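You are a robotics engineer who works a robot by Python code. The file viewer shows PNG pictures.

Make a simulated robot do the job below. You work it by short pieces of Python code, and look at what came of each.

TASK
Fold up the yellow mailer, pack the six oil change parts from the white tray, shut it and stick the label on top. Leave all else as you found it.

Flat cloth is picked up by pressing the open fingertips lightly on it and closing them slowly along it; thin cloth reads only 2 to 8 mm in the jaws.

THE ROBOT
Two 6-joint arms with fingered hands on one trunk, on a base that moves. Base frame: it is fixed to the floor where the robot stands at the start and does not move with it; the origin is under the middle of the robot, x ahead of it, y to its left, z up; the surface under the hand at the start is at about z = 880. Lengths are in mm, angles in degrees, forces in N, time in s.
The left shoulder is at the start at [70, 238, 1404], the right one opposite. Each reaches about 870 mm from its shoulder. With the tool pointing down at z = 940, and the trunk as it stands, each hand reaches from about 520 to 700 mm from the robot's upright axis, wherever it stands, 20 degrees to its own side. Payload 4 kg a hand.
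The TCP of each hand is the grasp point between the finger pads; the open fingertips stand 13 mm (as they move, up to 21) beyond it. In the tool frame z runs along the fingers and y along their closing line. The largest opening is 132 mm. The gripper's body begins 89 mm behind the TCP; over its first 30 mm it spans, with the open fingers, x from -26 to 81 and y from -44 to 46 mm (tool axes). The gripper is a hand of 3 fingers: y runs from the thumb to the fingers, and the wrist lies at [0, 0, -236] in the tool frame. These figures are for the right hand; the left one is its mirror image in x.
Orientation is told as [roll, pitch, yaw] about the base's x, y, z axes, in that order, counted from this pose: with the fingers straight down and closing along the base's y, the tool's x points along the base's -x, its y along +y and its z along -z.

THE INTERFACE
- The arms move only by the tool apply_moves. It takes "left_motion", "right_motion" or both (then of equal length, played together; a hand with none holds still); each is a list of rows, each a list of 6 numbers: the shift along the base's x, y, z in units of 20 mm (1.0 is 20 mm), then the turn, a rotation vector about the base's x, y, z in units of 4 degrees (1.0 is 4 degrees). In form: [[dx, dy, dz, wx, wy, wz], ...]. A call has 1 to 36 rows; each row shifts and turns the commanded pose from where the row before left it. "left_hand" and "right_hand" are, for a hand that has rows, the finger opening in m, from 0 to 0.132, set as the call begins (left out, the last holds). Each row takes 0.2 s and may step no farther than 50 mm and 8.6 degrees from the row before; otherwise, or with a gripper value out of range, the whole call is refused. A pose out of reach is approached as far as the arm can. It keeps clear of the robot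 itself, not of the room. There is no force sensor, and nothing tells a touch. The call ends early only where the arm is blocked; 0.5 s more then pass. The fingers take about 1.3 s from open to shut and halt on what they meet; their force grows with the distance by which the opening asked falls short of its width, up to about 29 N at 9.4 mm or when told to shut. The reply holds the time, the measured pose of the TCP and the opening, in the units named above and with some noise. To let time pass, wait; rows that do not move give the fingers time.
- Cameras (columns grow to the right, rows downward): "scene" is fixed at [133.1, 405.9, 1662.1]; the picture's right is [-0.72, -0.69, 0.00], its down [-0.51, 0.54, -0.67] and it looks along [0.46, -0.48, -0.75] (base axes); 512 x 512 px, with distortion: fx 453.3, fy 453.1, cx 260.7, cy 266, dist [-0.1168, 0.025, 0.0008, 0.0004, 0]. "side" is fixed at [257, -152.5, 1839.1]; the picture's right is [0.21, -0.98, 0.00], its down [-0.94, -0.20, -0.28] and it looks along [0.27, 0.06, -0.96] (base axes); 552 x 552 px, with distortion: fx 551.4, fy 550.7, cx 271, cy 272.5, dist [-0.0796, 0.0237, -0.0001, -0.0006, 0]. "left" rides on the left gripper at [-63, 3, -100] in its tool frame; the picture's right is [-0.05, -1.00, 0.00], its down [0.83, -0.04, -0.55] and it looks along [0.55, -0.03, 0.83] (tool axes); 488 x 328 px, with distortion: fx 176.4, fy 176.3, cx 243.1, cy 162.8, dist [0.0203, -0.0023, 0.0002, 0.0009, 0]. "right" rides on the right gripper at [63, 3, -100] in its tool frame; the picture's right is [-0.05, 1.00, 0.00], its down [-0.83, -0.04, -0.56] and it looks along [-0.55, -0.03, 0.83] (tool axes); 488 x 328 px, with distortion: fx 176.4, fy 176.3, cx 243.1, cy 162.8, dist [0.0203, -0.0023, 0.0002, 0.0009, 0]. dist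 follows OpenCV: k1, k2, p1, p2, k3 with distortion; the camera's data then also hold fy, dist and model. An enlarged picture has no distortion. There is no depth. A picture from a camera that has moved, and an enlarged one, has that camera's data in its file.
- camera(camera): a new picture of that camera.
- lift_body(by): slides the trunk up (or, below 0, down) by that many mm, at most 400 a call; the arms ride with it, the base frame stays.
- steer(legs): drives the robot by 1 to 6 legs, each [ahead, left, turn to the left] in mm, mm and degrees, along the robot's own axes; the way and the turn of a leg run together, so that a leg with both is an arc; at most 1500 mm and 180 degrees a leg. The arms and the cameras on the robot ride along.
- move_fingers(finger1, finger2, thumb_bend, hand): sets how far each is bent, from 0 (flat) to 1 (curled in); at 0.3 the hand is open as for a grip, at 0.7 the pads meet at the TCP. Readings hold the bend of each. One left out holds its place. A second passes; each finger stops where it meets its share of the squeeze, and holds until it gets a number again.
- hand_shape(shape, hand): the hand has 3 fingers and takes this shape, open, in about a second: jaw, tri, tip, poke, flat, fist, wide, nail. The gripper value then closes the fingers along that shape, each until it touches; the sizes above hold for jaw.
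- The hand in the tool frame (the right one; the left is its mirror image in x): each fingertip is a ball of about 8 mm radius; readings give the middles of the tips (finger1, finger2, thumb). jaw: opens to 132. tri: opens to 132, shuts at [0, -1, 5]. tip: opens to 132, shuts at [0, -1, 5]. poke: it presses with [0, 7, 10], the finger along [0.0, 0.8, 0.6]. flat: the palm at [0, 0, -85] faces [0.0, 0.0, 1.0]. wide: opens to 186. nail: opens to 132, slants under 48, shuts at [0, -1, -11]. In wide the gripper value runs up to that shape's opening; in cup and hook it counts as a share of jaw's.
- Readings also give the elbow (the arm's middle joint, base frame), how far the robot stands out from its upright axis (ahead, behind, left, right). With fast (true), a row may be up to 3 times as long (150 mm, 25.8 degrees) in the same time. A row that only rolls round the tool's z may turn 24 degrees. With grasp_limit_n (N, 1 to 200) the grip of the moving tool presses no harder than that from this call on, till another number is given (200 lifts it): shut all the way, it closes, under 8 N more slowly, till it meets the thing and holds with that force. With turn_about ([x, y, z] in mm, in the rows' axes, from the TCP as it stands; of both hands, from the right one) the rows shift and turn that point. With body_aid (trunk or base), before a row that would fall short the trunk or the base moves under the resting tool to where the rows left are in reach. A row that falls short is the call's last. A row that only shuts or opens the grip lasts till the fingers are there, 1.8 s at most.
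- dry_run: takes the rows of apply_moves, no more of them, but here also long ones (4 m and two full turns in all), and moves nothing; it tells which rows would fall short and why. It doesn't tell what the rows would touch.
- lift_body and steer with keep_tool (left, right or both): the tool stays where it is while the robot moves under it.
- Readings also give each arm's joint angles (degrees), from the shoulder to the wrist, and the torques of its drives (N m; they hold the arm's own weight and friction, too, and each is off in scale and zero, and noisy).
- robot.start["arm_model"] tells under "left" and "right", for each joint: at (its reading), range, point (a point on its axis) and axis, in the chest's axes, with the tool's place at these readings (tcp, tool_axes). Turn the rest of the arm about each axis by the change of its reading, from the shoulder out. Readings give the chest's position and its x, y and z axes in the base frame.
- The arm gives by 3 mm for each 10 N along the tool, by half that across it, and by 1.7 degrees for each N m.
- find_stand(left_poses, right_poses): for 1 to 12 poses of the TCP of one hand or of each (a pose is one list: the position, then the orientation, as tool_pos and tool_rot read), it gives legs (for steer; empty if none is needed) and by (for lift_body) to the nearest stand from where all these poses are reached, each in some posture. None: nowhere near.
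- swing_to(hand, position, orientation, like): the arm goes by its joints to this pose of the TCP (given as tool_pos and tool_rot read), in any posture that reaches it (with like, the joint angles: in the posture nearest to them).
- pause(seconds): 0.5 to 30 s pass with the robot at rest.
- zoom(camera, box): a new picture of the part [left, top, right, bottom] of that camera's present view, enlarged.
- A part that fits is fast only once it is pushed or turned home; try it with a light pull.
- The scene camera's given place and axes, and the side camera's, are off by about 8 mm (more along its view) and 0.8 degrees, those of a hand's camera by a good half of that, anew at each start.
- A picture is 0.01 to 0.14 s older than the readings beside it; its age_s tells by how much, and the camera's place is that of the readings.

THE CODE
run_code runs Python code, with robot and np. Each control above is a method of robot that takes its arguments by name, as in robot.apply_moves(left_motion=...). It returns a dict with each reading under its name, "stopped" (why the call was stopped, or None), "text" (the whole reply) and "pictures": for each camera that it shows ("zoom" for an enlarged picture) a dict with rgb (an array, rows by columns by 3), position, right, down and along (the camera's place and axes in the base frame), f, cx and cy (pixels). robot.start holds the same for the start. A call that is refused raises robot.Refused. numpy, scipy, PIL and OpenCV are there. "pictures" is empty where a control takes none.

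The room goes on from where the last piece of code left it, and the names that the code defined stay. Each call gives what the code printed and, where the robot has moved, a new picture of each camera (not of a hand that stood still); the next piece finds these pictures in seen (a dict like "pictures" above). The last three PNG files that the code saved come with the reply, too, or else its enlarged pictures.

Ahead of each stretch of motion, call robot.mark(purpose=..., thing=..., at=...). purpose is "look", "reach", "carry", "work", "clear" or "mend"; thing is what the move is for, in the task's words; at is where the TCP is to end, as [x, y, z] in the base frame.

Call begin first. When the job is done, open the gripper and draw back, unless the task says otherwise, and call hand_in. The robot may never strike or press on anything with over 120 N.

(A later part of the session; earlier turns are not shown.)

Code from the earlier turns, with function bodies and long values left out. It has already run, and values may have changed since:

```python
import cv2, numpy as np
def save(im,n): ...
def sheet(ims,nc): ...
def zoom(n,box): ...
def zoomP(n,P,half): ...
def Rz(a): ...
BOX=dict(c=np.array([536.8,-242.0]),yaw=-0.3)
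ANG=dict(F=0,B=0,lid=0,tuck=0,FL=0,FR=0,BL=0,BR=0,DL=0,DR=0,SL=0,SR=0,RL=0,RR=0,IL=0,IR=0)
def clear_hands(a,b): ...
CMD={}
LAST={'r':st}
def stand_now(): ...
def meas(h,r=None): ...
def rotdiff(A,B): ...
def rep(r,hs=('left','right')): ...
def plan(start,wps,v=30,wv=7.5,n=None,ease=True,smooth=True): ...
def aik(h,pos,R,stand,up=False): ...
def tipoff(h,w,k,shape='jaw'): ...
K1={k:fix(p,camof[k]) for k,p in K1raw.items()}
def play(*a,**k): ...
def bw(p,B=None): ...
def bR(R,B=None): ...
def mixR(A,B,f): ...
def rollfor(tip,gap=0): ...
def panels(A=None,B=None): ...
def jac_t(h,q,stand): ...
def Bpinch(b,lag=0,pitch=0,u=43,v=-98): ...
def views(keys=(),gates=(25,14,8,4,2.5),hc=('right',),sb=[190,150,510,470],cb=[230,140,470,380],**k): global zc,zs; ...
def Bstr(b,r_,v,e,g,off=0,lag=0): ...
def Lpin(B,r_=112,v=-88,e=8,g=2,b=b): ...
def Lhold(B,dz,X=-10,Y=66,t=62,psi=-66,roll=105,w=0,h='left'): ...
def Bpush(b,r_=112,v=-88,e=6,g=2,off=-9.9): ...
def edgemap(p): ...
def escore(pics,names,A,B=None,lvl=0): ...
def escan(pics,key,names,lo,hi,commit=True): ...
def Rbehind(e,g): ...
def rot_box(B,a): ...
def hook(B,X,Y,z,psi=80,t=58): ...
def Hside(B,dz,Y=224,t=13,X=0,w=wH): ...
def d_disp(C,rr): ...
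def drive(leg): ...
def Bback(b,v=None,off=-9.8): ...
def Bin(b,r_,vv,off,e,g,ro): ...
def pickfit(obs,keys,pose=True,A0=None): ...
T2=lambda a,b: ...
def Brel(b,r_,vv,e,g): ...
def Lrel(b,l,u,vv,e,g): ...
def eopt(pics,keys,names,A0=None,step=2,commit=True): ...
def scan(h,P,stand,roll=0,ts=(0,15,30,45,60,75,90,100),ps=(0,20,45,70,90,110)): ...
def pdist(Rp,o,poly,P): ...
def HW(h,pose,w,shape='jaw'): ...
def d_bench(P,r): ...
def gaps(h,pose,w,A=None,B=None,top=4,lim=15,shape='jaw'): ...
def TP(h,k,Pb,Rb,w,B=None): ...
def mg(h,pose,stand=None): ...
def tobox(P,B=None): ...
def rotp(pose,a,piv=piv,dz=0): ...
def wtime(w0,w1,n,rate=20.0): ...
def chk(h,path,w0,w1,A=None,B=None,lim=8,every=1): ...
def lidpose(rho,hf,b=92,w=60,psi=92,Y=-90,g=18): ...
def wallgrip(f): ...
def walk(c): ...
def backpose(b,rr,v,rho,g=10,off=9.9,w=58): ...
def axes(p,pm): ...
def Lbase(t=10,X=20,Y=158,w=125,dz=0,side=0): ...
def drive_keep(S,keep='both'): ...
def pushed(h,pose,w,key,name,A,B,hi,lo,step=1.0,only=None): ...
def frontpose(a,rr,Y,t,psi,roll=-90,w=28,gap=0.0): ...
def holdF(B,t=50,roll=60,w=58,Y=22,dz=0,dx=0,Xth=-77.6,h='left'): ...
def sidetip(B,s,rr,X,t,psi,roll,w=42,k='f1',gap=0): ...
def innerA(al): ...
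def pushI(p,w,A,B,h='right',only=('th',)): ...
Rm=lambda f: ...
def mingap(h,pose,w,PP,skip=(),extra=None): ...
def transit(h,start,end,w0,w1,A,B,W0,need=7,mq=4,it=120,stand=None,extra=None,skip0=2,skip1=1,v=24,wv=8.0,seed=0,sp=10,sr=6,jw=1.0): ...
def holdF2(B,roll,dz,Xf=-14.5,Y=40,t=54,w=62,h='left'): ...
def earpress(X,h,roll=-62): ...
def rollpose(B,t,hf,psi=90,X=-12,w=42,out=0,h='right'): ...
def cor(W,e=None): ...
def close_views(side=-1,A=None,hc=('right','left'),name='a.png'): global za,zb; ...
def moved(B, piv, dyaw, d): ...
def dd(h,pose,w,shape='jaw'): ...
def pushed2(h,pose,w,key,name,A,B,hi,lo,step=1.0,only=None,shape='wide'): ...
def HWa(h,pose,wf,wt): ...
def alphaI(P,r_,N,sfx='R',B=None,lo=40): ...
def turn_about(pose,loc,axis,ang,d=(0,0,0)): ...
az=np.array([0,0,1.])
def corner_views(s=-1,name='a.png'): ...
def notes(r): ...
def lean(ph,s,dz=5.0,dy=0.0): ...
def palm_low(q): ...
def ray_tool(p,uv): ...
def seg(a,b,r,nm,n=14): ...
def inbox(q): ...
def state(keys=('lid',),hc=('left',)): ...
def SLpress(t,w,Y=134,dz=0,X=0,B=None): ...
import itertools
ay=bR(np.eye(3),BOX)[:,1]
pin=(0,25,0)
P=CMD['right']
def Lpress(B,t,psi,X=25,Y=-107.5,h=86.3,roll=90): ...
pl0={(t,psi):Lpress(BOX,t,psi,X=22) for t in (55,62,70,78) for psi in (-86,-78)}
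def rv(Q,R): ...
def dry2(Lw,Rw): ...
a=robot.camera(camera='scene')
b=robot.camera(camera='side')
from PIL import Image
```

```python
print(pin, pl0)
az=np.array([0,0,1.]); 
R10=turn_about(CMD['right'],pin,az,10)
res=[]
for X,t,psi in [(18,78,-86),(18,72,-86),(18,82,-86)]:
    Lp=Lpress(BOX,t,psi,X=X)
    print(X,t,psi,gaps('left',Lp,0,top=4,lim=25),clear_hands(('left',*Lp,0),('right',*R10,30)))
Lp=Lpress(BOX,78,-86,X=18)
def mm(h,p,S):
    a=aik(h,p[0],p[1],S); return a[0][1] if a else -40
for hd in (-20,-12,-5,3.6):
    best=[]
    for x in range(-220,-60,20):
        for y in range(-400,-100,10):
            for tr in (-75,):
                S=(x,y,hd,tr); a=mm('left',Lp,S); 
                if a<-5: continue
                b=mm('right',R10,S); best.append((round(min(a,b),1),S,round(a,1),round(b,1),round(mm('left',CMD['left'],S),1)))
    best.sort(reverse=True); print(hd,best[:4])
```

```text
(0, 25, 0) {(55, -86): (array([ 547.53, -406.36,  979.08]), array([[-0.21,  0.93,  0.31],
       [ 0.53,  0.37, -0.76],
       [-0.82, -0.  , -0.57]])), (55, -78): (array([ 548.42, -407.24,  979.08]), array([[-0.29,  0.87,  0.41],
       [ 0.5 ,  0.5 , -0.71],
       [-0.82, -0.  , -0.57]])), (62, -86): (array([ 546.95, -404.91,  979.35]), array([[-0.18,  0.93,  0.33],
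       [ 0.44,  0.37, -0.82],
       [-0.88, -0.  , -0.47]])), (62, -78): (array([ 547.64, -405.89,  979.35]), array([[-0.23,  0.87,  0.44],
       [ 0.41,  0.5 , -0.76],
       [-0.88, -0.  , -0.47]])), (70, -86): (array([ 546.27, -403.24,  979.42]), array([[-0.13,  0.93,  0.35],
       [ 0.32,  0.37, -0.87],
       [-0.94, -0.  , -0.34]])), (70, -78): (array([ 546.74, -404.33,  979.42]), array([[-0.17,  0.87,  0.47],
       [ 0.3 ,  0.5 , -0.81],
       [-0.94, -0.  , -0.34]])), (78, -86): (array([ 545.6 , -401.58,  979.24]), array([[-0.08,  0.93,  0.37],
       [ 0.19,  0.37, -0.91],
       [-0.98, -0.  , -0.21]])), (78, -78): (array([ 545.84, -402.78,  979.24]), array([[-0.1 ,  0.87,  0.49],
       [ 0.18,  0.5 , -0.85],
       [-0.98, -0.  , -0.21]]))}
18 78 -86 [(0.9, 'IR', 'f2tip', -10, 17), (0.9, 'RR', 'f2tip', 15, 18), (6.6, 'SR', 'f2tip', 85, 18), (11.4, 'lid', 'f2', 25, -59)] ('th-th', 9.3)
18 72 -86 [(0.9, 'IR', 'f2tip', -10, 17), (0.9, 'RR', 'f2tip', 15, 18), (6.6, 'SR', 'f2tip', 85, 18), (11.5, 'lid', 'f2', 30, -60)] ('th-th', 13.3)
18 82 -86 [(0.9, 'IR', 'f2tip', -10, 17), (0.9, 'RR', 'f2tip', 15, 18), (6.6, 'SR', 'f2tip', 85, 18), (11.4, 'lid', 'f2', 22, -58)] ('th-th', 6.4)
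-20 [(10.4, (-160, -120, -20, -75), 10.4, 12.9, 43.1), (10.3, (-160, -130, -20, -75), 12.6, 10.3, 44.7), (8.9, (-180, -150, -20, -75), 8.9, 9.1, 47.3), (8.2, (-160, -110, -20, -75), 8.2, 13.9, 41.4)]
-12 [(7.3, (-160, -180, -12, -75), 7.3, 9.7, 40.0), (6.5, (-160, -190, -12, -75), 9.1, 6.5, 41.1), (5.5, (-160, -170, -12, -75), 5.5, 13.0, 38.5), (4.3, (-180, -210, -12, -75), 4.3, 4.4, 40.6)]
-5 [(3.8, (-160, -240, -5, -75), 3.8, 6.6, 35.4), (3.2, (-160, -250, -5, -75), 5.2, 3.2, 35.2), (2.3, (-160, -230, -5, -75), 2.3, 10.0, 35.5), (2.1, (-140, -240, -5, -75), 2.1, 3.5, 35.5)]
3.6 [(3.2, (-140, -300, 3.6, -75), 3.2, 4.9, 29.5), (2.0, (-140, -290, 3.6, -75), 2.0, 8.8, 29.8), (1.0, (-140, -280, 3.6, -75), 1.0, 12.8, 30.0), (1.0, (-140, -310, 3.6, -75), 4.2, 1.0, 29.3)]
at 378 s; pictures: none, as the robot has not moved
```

```python
L0=CMD['left']
W1=(L0[0]+np.array([0,0,22.]),L0[1])
Wend=Lpress(BOX,74,-86,X=-18,Y=75,h=128)
W2=(bw((-8,190,85)),mixR(L0[1],Wend[1],0.45)) 
pl=plan(L0,[W1],n=3,ease=False)+plan(W1,[W2,Wend],v=26)
pr=plan(CMD['right'],[R10],n=4); pr=pr+[pr[-1]]*(len(pl)-len(pr))
chk('left',pl,100,0,lim=25)
print([round(float(dd('left',p,60))) for p in pl])
play(pl,pr,lw=0.0,dry=True)
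```

```text
0 [ -8 204  13] 84 (26, [30, 4, 60, 55, -83, 0]) [(-6.8, 'IL', 'f2tip', 11, -42), (-4.3, 'bench', 'f2tip'), (2.1, 'RL', 'f2tip', 18, -42)]
1 [ -8 204  20] 64 (26, [30, 4, 62, 55, -84, 1]) [(-0.2, 'IL', 'f2tip', 12, -33), (2.3, 'bench', 'f2tip'), (6.2, 'RL', 'f2tip', 19, -33)]
2 [ -8 204  27] 44 (26, [30, 4, 63, 55, -85, 2]) [(6.3, 'IL', 'f2tip', 14, -23), (8.8, 'bench', 'f2tip'), (11.6, 'RL', 'f2tip', 20, -23)]
3 [ -8 203  39] 24 (27, [29, 4, 65, 57, -85, 4]) [(17.2, 'IL', 'f2tip', 14, -13), (19.7, 'bench', 'f2tip'), (20.8, 'RL', 'f2tip', 21, -13)]
4 [ -8 199  62] 4 (27, [28, 5, 68, 61, -85, 7]) []
5 [ -8 192  80] 0 (28, [27, 5, 71, 64, -84, 9]) []
6 [ -8 184  94] 0 (27, [27, 5, 72, 66, -83, 11]) []
7 [-10 172 106] 0 (26, [27, 4, 74, 66, -82, 13]) []
8 [-12 157 118] 0 (24, [26, 2, 75, 66, -81, 15]) []
9 [-15 137 127] 0 (22, [26, 0, 76, 65, -79, 16]) []
10 [-19 115 135] 0 (19, [26, -3, 76, 64, -77, 17]) []
11 [-24  89 140] 0 (11, [25, -7, 76, 63, -75, 17]) []
12 [-27  76 141] 0 (6, [25, -8, 75, 62, -74, 17]) []
[48, 52, 56, 61, 72, 81, 89, 99, 107, 113, 120, 129, 134]
in reach
at 378 s; pictures: scene, side
```

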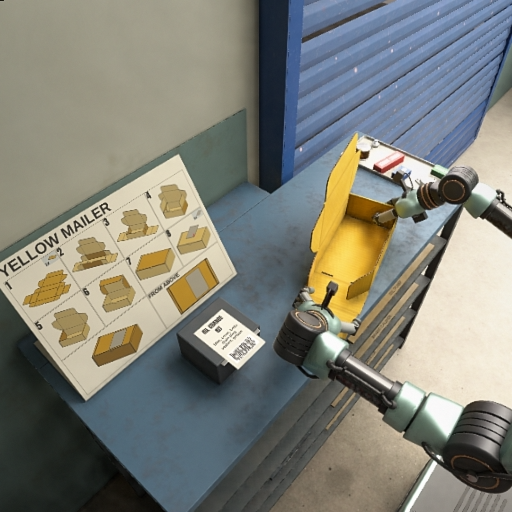

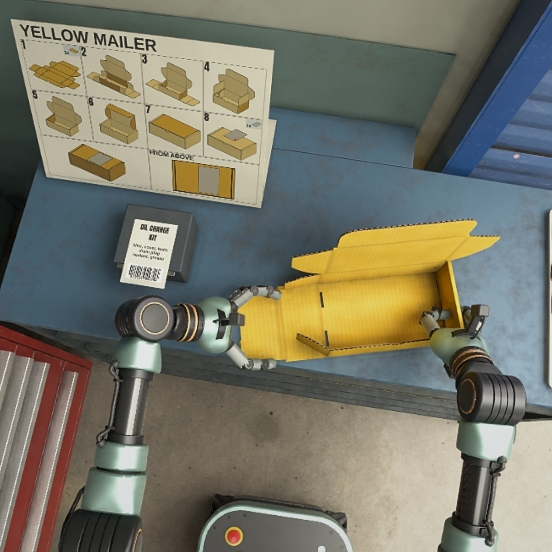

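```python
Wend=Lpress(BOX,72,-86,X=-10,Y=110,h=120)
robot.mark(purpose='clear',thing='yellow mailer (left side panel)',at=[float(x) for x in W1[0]])
pr=plan(CMD['right'],[R10],n=4)
r=play(plan(L0,[W1],n=4),pr,quiet=True)
robot.mark(purpose='reach',thing='yellow mailer (top of the right side wall)',at=[float(x) for x in Wend[0]])
pl=plan(W1,[W2,Wend],v=28)
r=play(pl,None,lw=0.0)
state(('lid','roll'),hc=('left',))
```

```text
t 382.2 stopped None stand [-169.3 -241.1    3.6  -76. ]
left [ 448.5 -205.5 1010.7] w 54.2 q [ 25  -4  77  64 -76  18]  err [ 0.07  0.37 -2.4 ] rot [ 0.05  0.66 -0.21]
right [ 513.3 -387.9  914.5] w 14.1 q [ 19   3  86  20 -65  81]  err [-0.73  3.25 -0.77] rot [ 0.22 -0.51  0.13]
box [ 491.54 -305.03   23.08] {'lid': (-4.8, 11), 'roll': (-0.0, 0)} n 625 rms 0.96
left [[32, 99, 139], [33, 106, 117], [-40, 106, 130]]
right [[-5, -120, 33], [-22, -119, 14], [-21, -96, 39]]
at 384 s; pictures: scene, right, left, side, a.png
```

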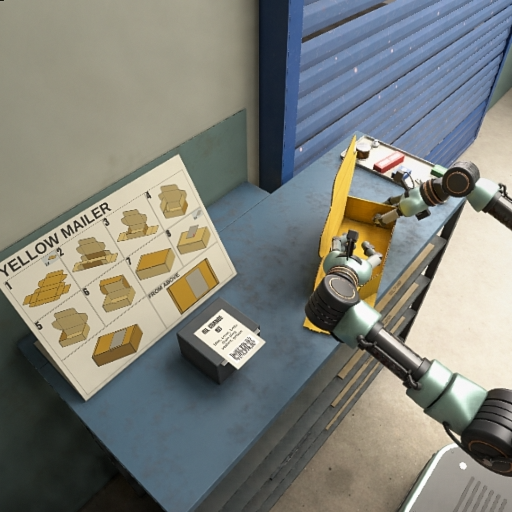

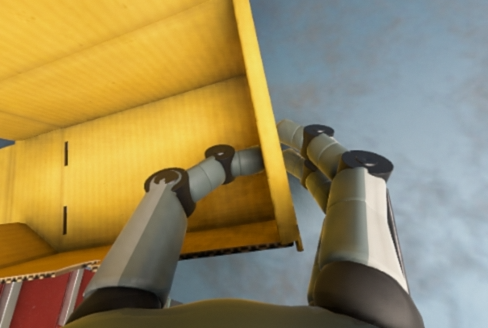

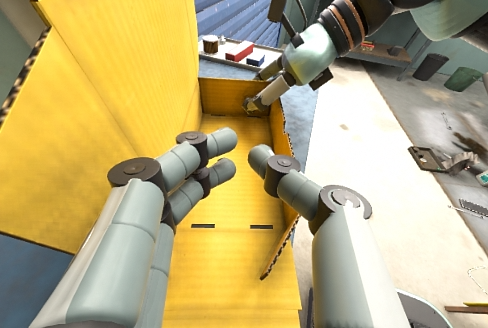

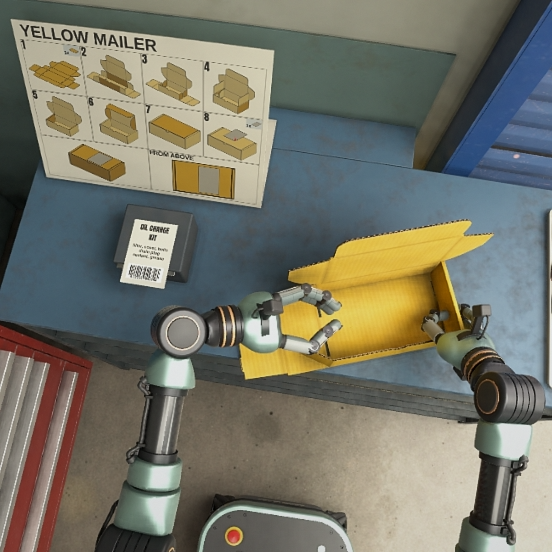

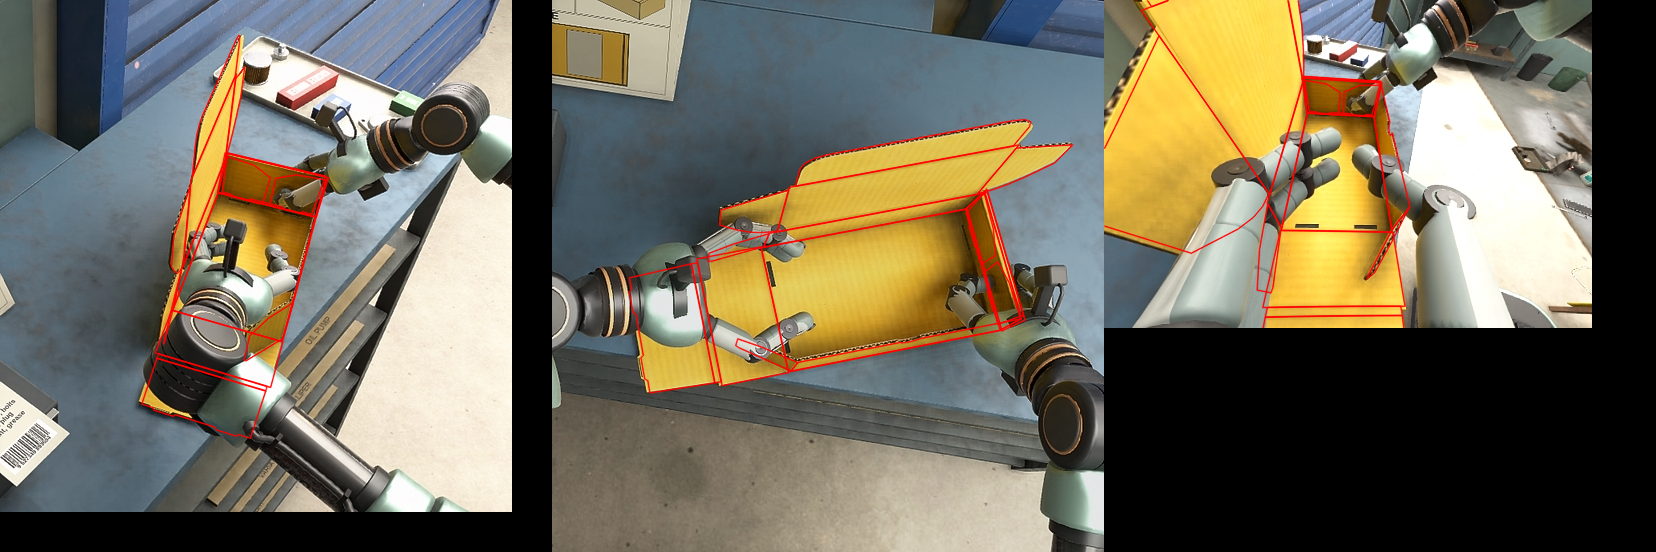

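```python
print(r['text'])
print(gaps('left',meas('left'),54,top=5,lim=40))
save(sheet([zoomP('side',bw((30,130,130)),45)['rgb'],zoomP('scene',bw((30,130,130)),60)['rgb']],2),'a.png')
```

```text
time_s: 382.2
left_tool_pos: [448.5, -205.5, 1010.7]
left_tool_rot: [-1.9, -71.7, -66.4]
left_width: 54.2
left_shape: wide
left_bend: [0.56, 0.54, 0.52]
left_fingertips: [[-11.5, 32.4, 5.6], [12.0, 33.6, 6.0], [0.0, -39.0, 3.5]]
left_joint angles: [24.6, -4.1, 0.0, 77.4, 63.9, -76.5, 18.2]
left_joint torques: [9.63, 0.33, -0.18, 5.12, 1.39, 0.16, 0.05]
left_elbow: [47.3, -11.2, 1051.0]
right_tool_pos: [513.3, -387.9, 914.5]
right_tool_rot: [-14.3, 41.2, -174.8]
right_width: 14.1
right_shape: fingers
right_bend: [0.55, 0.52, 0.87]
right_fingertips: [[12.9, 32.9, 4.9], [-12.4, 38.2, 6.6], [-0.2, 11.5, -10.0]]
right_joint angles: [19.2, 2.6, 0.0, 85.6, 19.5, -64.6, 81.4]
right_joint torques: [15.95, 1.11, 0.86, 6.75, 0.12, 1.03, 0.23]
right_elbow: [52.1, -478.4, 1035.0]
left joints allow a turn about the tool's z of: [190.0, -150.0]
trunk travel left (down, up): [-775.0, 165.0]
robot x, y, heading: [-169.3, -241.1, 3.6]
stands out: [701.0, 258.0, 296.0, 305.0]
chest position: [-162.3, -240.7, 1328.5]
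chest axes: [[0.9976, 0.0687, -0.0029], [-0.0687, 0.9976, 0.0001], [0.0029, 0.0001, 1.0]]
[(1.8, 'DL', 'f2', 51, -62), (11.3, 'lid', 'f1', 75, 117)]
at 384 s; pictures: a.png
```

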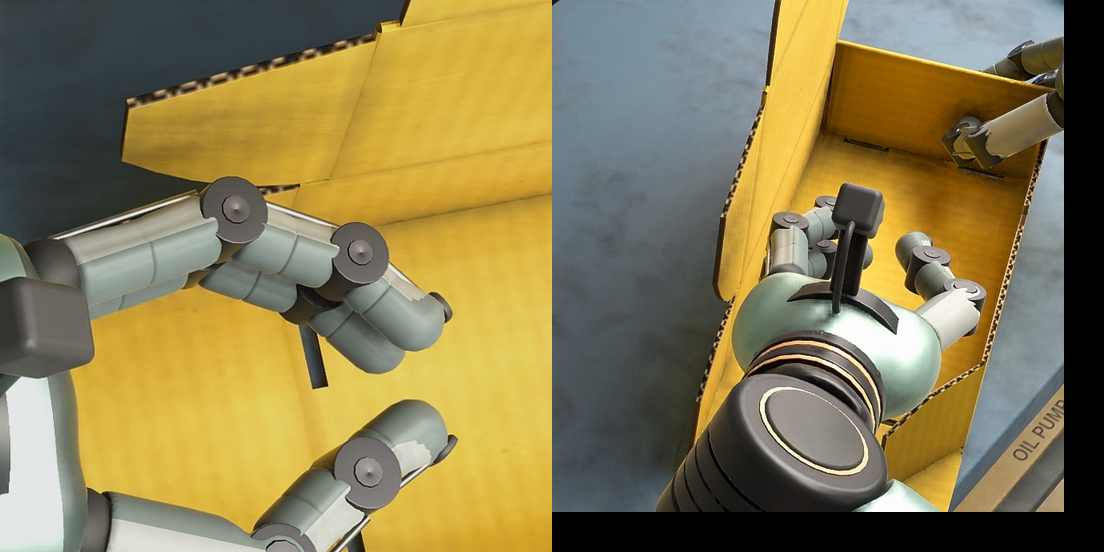

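```python
for t,psi,X in [(78,-86,18),(74,-88,18),(74,-90,16),(74,-92,14)]:
    Lp=Lpress(BOX,t,psi,X=X)
    print(t,psi,X,gaps('left',Lp,0,top=6,lim=25)[3:],clear_hands(('left',*Lp,0),('right',*CMD['right'],30)))
    for hd in (-8,-2,3.6):
        best=[]
        for x in range(-200,-100,10):
            for y in range(-340,-170,10):
                S=(x,y,hd,-76); a=mm('left',Lp,S)
                if a<-3: continue
                b=mm('right',CMD['right'],S); best.append((round(min(a,b),1),S,round(a,1),round(b,1)))
        best.sort(reverse=True); print('  ',hd,best[:2])
```

```text
78 -86 18 [(11.7, 'lid', 'f2', 25, -59), (14.0, 'BR', 'f2tip', 45, 86), (21.5, 'DR', 'f1', -8, 41)] ('th-th', 7.1)
   -8 [(6.5, (-170, -220, -8, -76), 6.5, 7.3), (6.2, (-180, -230, -8, -76), 7.1, 6.2)]
   -2 [(5.4, (-170, -270, -2, -76), 5.4, 5.8), (4.1, (-170, -260, -2, -76), 4.1, 9.1)]
   3.6 [(3.5, (-160, -310, 3.6, -76), 3.5, 5.1), (2.4, (-160, -300, 3.6, -76), 2.4, 8.6)]
74 -88 18 [(10.2, 'lid', 'f2', 28, -61), (14.0, 'BR', 'f2tip', 45, 86), (15.8, 'DL', 'wrist', 17, -91)] ('th-th', 10.7)
   -8 [(7.3, (-170, -220, -8, -76), 8.0, 7.3), (6.9, (-170, -210, -8, -76), 6.9, 10.5)]
   -2 [(5.1, (-170, -270, -2, -76), 5.1, 5.8), (4.0, (-160, -270, -2, -76), 4.3, 4.0)]
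   3.6 [(3.2, (-160, -310, 3.6, -76), 3.2, 5.1), (2.1, (-160, -300, 3.6, -76), 2.1, 8.6)]
74 -90 16 [(9.9, 'DL', 'wrist', 18, -91), (10.6, 'lid', 'f2', 28, -61), (14.8, 'BR', 'f2tip', 47, 86)] ('th-th', 10.2)
   -8 [(7.3, (-170, -220, -8, -76), 7.7, 7.3), (6.1, (-170, -210, -8, -76), 6.1, 10.5)]
   -2 [(5.6, (-160, -260, -2, -76), 5.6, 7.5), (4.3, (-160, -250, -2, -76), 4.3, 11.0)]
   3.6 [(3.1, (-150, -310, 3.6, -76), 3.9, 3.1), (2.3, (-150, -300, 3.6, -76), 2.3, 6.8)]
74 -92 14 [(6.6, 'SR', 'f2tip', 85, 13), (6.8, 'lid', 'wrist', 91, 120), (15.8, 'BR', 'f2tip', 49, 86)] ('th-th', 9.9)
   -8 [(7.8, (-160, -210, -8, -76), 7.8, 9.1), (6.7, (-160, -200, -8, -76), 6.7, 12.5)]
   -2 [(4.2, (-160, -260, -2, -76), 4.2, 7.5), (4.0, (-160, -270, -2, -76), 5.5, 4.0)]
   3.6 [(3.1, (-150, -310, 3.6, -76), 3.3, 3.1), (2.3, (-150, -300, 3.6, -76), 2.3, 6.8)]
at 384 s; pictures: none, as the robot has not moved
```

```python
Lp=Lpress(BOX,75,-87,X=18)
robot.mark(purpose='reach',thing='yellow mailer (top of the right side wall)',at=[float(x) for x in Lp[0]])
a=np.array(stand_now())
r=drive_keep((-158,-310,3.6),keep='right')
b=np.array(stand_now()); Q=Rz(b[2]-a[2]); p,R=CMD['left']; CMD['left']=(Q@(p-[a[0],a[1],0])+[b[0],b[1],0],Q@R)
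rep(r); print(notes(r))
state(('lid',),hc=('left',))
```

```text
t 386.4 stopped None stand [-157.1 -309.     3.6  -75.2]
left [ 460.1 -274.2 1010.6] w 0.1 q [ 25  -4  77  64 -76  18]  err [ 11.67 -68.33  -2.5 ] rot [ 0.05  0.66 -0.21]
right [ 513.  -387.4  915.2] w 14.5 q [ 18  -8  87   8 -64  82]  err [-1.03  3.75 -0.07] rot [ 0.22 -0.61  0.23]
t 386.4 stopped None stand [-157.1 -309.     3.6  -75.2]
left [ 460.1 -274.2 1010.6] w 0.1 q [ 25  -4  77  64 -76  18]  err [-0.53 -0.43 -2.5 ] rot [ 0.05  0.66 -0.21]
right [ 513.  -387.4  915.2] w 14.5 q [ 18  -8  87   8 -64  82]  err [-1.03  3.75 -0.07] rot [ 0.22 -0.61  0.23]
[]
box [ 491.78 -304.13   23.05] {'lid': (-4.6, 9)} n 618 rms 1.11
left [[-18, 32, 141], [-17, 40, 117], [-19, 38, 130]]
right [[-5, -120, 34], [-23, -118, 15], [-22, -96, 40]]
at 390 s; pictures: scene, left, side, a.png
```

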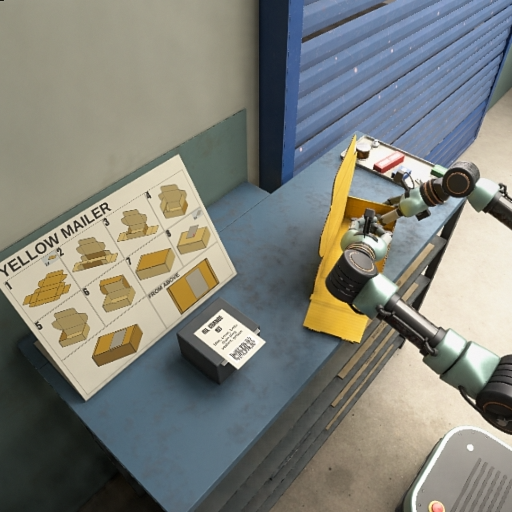

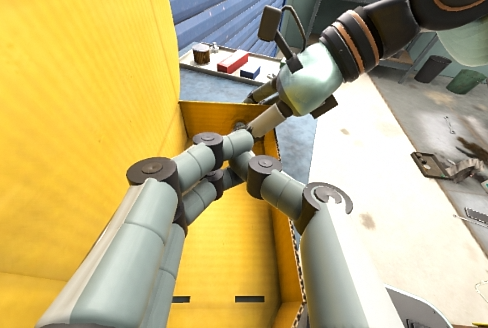

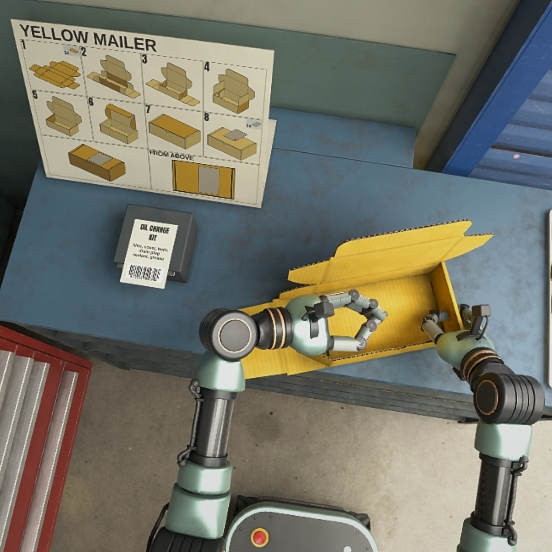

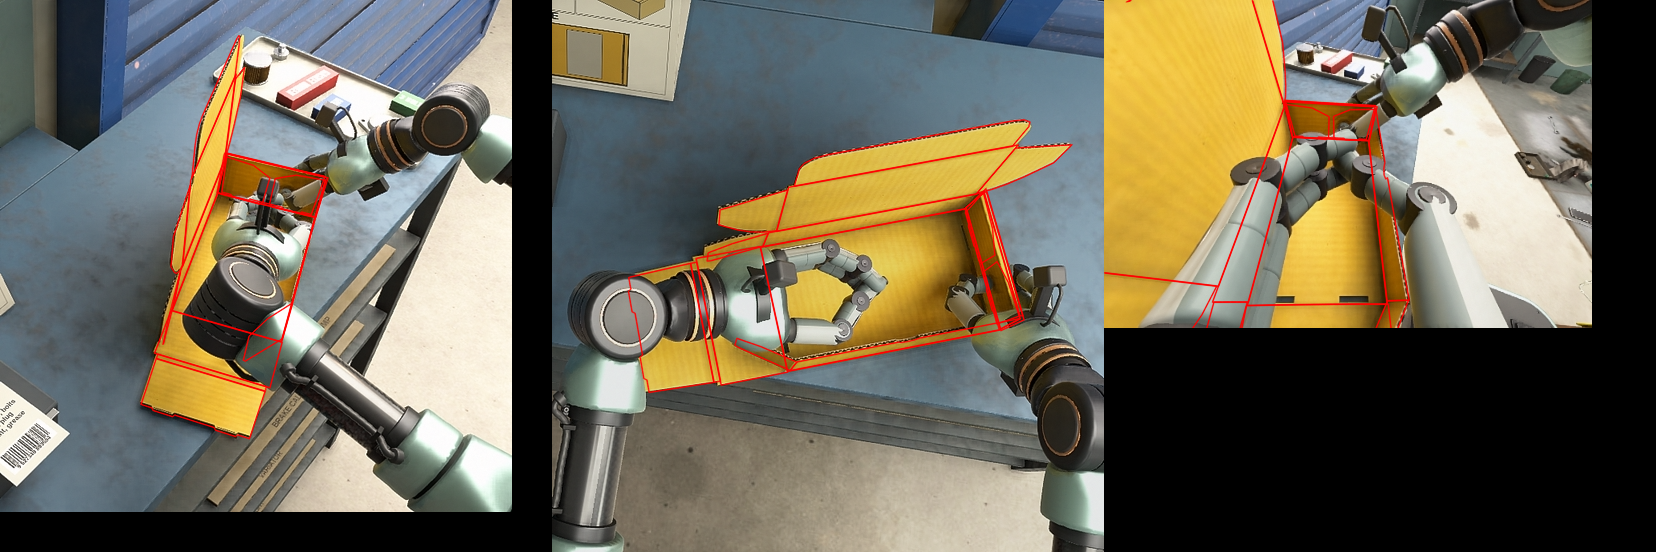

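```python
print(LAST['r']['left_fingertips'], tipoff('left',0,'f2'))
Lh=Lpress(BOX,75,-87,X=18,h=96)
Lm=Lpress(BOX,74,-87,X=12,Y=-55,h=108)
pl=plan(CMD['left'],[Lm,Lh],v=24)
for p in pl: print(mg('left',p),gaps('left',p,0,top=2,lim=20),clear_hands(('left',*p,0),('right',*meas('right'),30)))
r=play(pl,None)
close_views(-1)
for h in ('left','right'):
    pm=meas(h); print(h,[np.round(tobox(pm[0]+pm[1]@np.array(t)),1).tolist() for t in LAST['r'][h+'_fingertips']])
```

```text
[[-12.4, -0.1, 3.9], [12.2, 0.2, 4.3], [-0.3, -1.4, 1.8]] [12.   8.5  4.8]
(15, [26, -5, 75, 63, -75, 17]) [] ('thtip-th', 68.7)
(11, [27, -7, 72, 62, -72, 16]) [] ('thtip-th', 55.0)
(7, [29, -9, 68, 61, -70, 15]) [] ('thtip-th', 43.6)
(4, [31, -10, 64, 61, -67, 13]) [] ('thtip-th', 35.5)
(2, [33, -12, 60, 60, -64, 12]) [(19.5, 'lid', 'f2', 51, 3)] ('th-th', 26.3)
(0, [35, -13, 55, 61, -61, 10]) [(16.8, 'lid', 'f2', 48, -14)] ('th-th', 22.7)
(0, [38, -14, 48, 62, -59, 6]) [(14.3, 'lid', 'f2', 44, -32)] ('th-th', 20.0)
(0, [42, -15, 40, 65, -55, 2]) [(12.2, 'lid', 'f2', 39, -51), (15.1, 'IR', 'f2tip', -22, 17)] ('th-palm', 16.6)
(1, [44, -16, 35, 67, -54, -1]) [(10.5, 'IR', 'f2tip', -20, 17), (10.5, 'RR', 'f2tip', 21, 17)] ('th-palm', 16.8)
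t 394.3 stopped None stand [-157.1 -309.1    3.6  -75.2]
left [ 542.2 -398.5  986.6] w 0.1 q [ 43 -16  38  65 -54   2]  err [ 0.07 -0.14 -2.43] rot [ 0.24  0.84 -0.07]
right [ 512.8 -387.6  915.2] w 14.5 q [ 18  -8  87   8 -64  82]  err [-1.23  3.55 -0.07] rot [ 0.22 -0.61  0.23]
left [[9.8, -113.7, 117.3], [9.5, -107.4, 93.5], [8.1, -108.5, 106.2]]
right [[-5.4, -119.8, 33.8], [-23.6, -118.3, 15.4], [-22.4, -96.1, 40.4]]
at 397 s; pictures: scene, left, side, a.png
```

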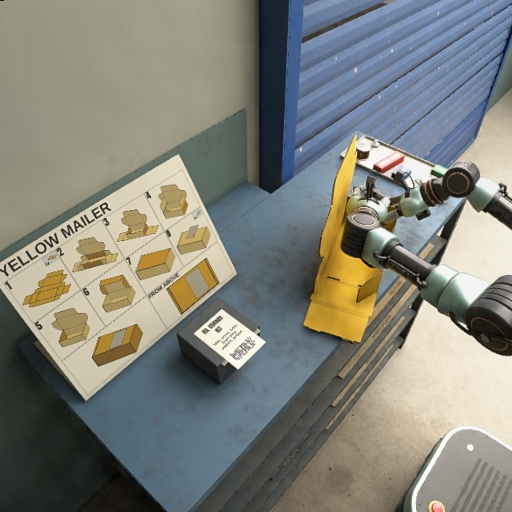

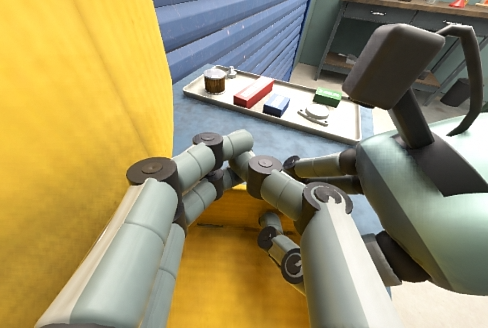

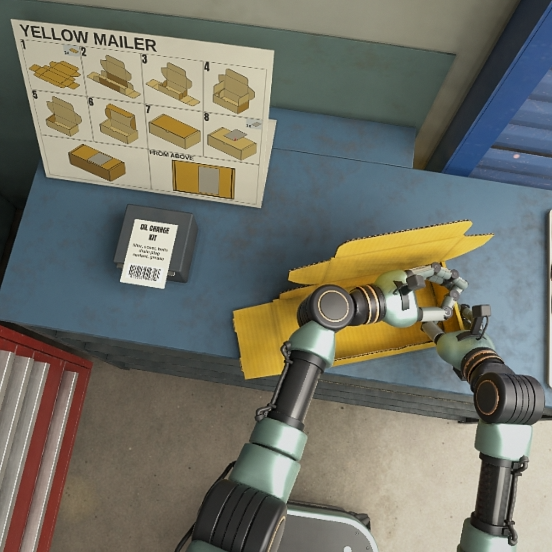

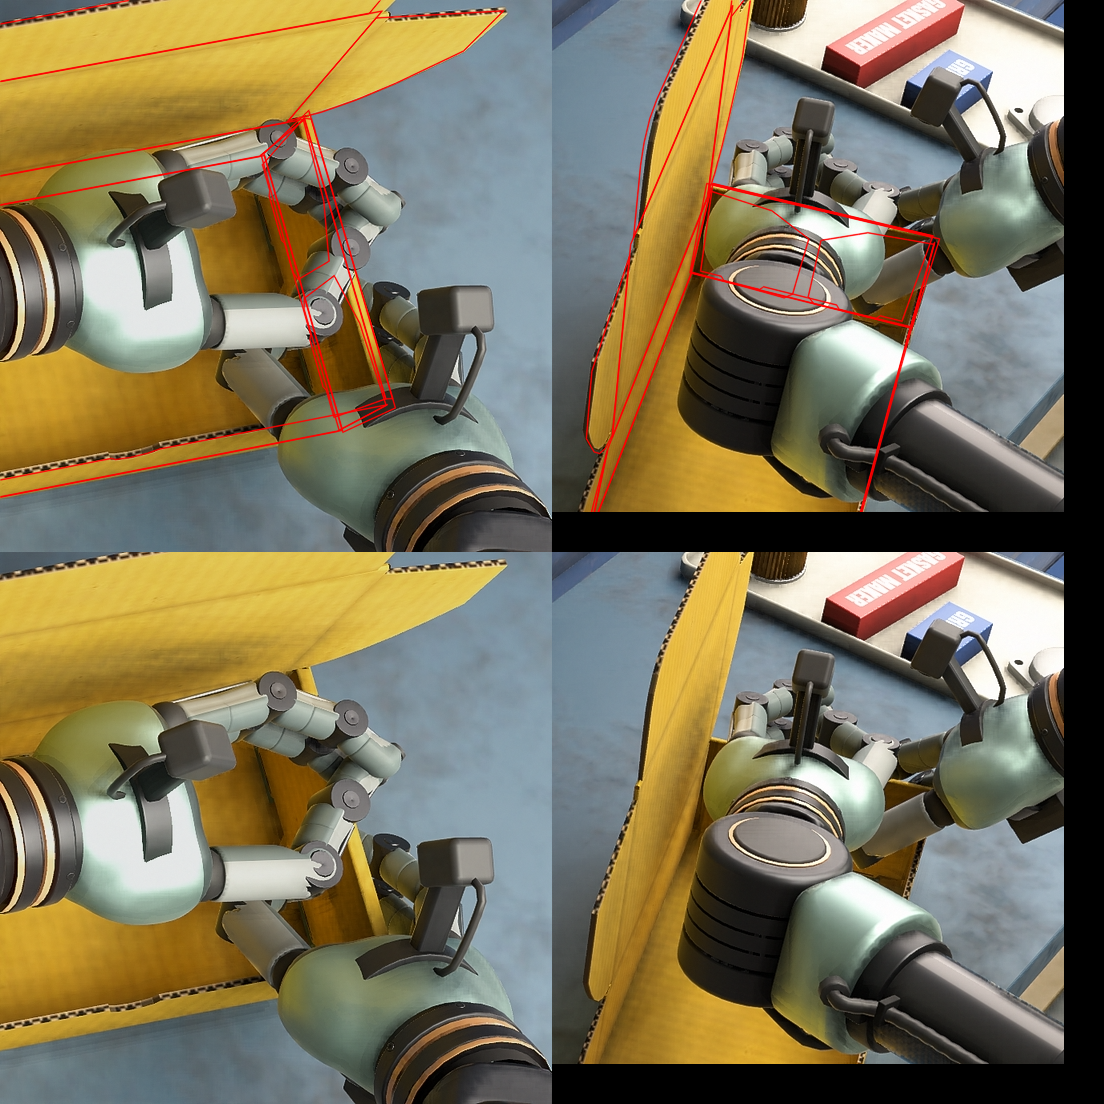

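```python
K1['tray_l']=zoom('left',[170,50,370,160]); K1['tray_l1']=zoom('left',[190,55,270,115]); K1['tray_l2']=zoom('left',[260,75,350,135])
ay=bR(np.eye(3))[:,1]; ax=bR(np.eye(3))[:,0]
P1=(CMD['left'][0]-2*ay+np.array([0,0,-4.]),CMD['left'][1])
P2=(CMD['left'][0]-2*ay+np.array([0,0,-18.]),CMD['left'][1])
robot.mark(purpose='work',thing='yellow mailer (press the right inner wall down into its slots)',at=[float(x) for x in P2[0]])
tq0=np.array(LAST['r']['left_joint torques'])
r=play([P1]+plan(P1,[P2],n=4,ease=False),None)
print(notes(r), np.round(np.array(r['left_joint torques'])-tq0,1))
def tipsb():
    for h in ('left','right'):
        pm=meas(h); print(h,[np.round(tobox(pm[0]+pm[1]@np.array(t)),1).tolist() for t in LAST['r'][h+'_fingertips']])
tipsb()
save(sheet([zoom('left',[170,150,330,270])['rgb'],zoomP('side',bw((0,-100,50)),45)['rgb'],zoom('right',[160,60,360,270])['rgb']],3),'a.png')
```

```text
t 401.8 stopped None stand [-157.1 -309.1    3.6  -74.1]
left [ 541.7 -400.4  973.1] w 0.1 q [ 46 -16  29  71 -52  -6]  err [-1.21 -0.2   2.07] rot [-0.36  0.28 -0.1 ]
right [ 512.6 -387.8  914.8] w 13.8 q [ 18  -8  86   9 -64  82]  err [-1.43  3.35 -0.47] rot [ 0.32 -0.8   0.19]
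["left joints allow a turn about the tool's z of: [160.0, -180.0]"] [-2.4  2.7  0.6 -2.4 -1.2  0.2  0. ]
left [[8.6, -115.1, 103.9], [8.4, -107.5, 80.9], [6.9, -110.0, 92.7]]
right [[-5.6, -119.9, 33.5], [-22.9, -119.6, 14.9], [-22.1, -97.7, 40.3]]
at 404 s; pictures: scene, left, side, a.png
```

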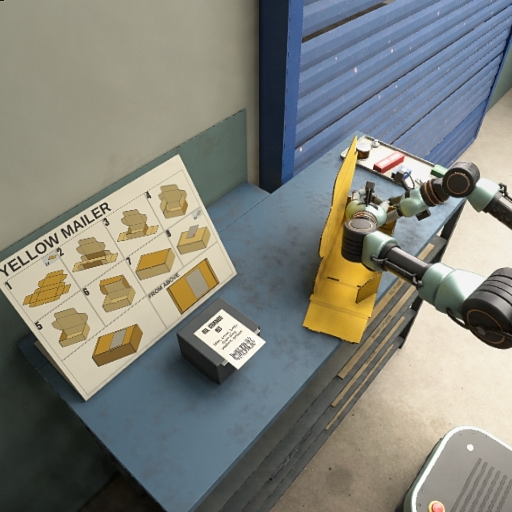

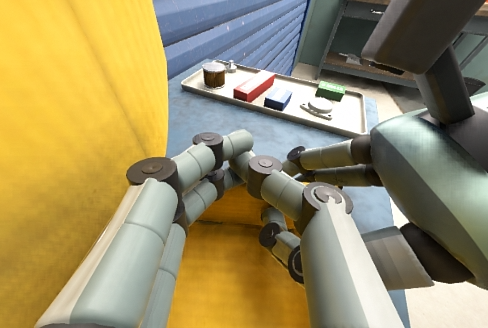

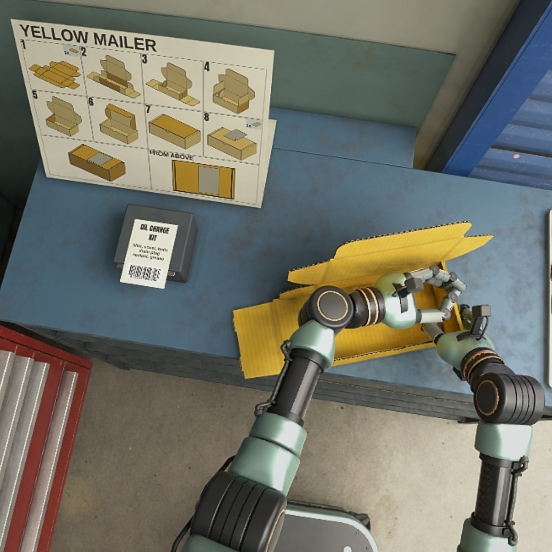

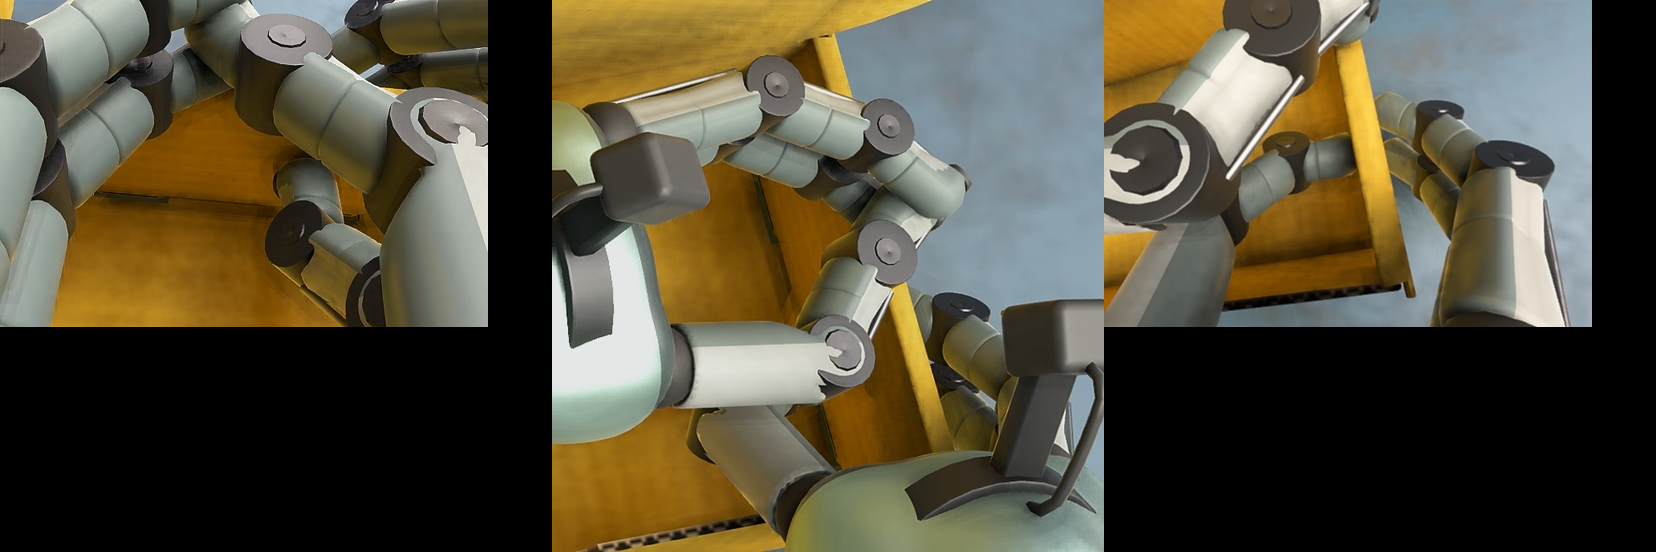

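```python
print(r['text'][:200]); print([k for k in r if k not in ('pictures','text')])
P3=(P2[0]+np.array([0,0,-9.]),P2[1])
r=play(plan(P2,[P3],n=3,ease=False),None)
print(notes(r), np.round(np.array(r['left_joint torques'])-tq0,1))
tipsb()
save(sheet([zoom('left',[170,190,270,250])['rgb'],zoomP('side',bw((35,-105,5)),18)['rgb'],zoomP('side',bw((-35,-105,5)),18)['rgb']],3),'a.png')
```

```text
time_s: 401.8
left_tool_pos: [541.7, -400.4, 973.1]
left_tool_rot: [-1.6, -75.2, -62.5]
left_width: 0.1
left_shape: wide
left_bend: [0.73, 0.74, 0.72]
left_fingertips: [[-12.4, -0.1, 3.9], [11.8, 0.3,
['stopped', 'time_s', 'left_tool_pos', 'left_tool_rot', 'left_width', 'left_shape', 'left_bend', 'left_fingertips', 'left_joint angles', 'left_joint torques', 'left_elbow', 'right_tool_pos', 'right_tool_rot', 'right_width', 'right_shape', 'right_bend', 'right_fingertips', 'right_joint angles', 'right_joint torques', 'right_elbow', "left joints allow a turn about the tool's z of", 'trunk travel left (down, up)', 'robot x, y, heading', 'stands out', 'chest position', 'chest axes']
t 407.3 stopped None stand [-157.1 -309.1    3.6  -74.3]
left [ 544.3 -400.7  970.2] w 0.1 q [ 49 -15  23  74 -51 -10]  err [ 1.39 -0.5   8.17] rot [-0.34  0.01 -0.23]
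right [ 511.8 -388.4  914.7] w 14.0 q [ 18  -8  86   9 -64  82]  err [-2.23  2.75 -0.57] rot [ 0.39 -0.79  0.26]
["left joints allow a turn about the tool's z of: [160.0, -190.0]"] [-6.   6.4  0.7 -5.6 -3.4  1.  -0. ]
left [[10.7, -115.6, 99.8], [9.1, -108.9, 77.5], [9.2, -111.3, 89.8]]
right [[-6.6, -120.1, 33.3], [-23.9, -119.8, 14.7], [-23.2, -96.5, 40.0]]
at 410 s; pictures: scene, side, a.png
```

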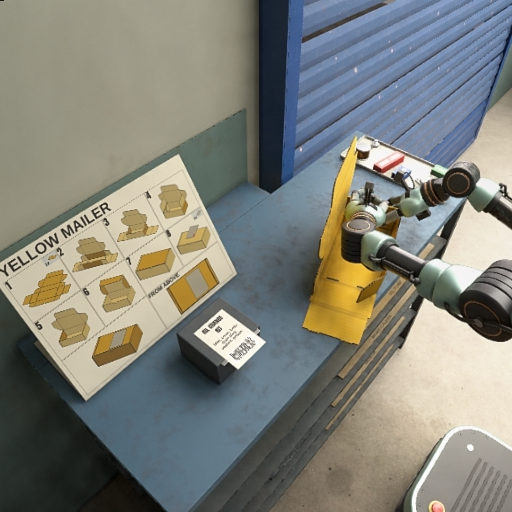

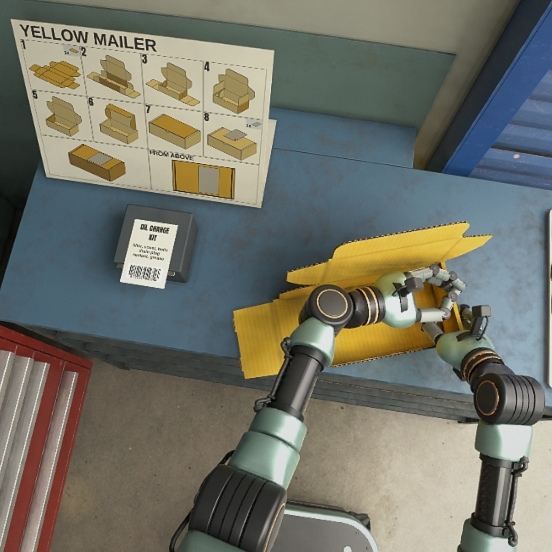

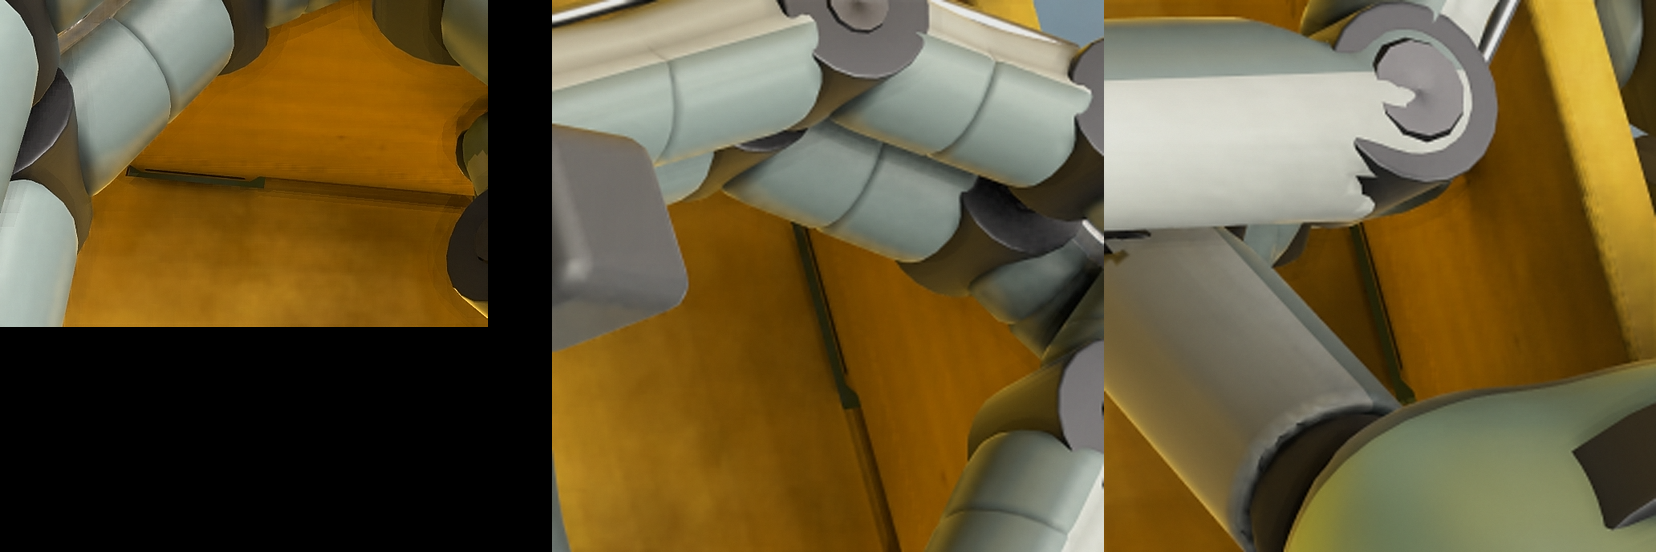

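```python
z=zoom('left',[188,208,238,242]); 
im=z['rgb'].astype(float); im2=np.clip((im/255)**0.55*255*1.25,0,255).astype(np.uint8)
z2=zoomP('side',bw((28,-106,3)),10); im3=np.clip((z2['rgb']/255.)**0.55*255*1.25,0,255).astype(np.uint8)
Image.fromarray(im2).resize((1464,984),Image.LANCZOS).save('a.png'); Image.fromarray(im3).resize((900,900),Image.LANCZOS).save('b.png')
print(np.round(tobox(z['position']),1))
```

```text
[  9.3 -34.1 173.3]
at 413 s; pictures: a.png, b.png
```

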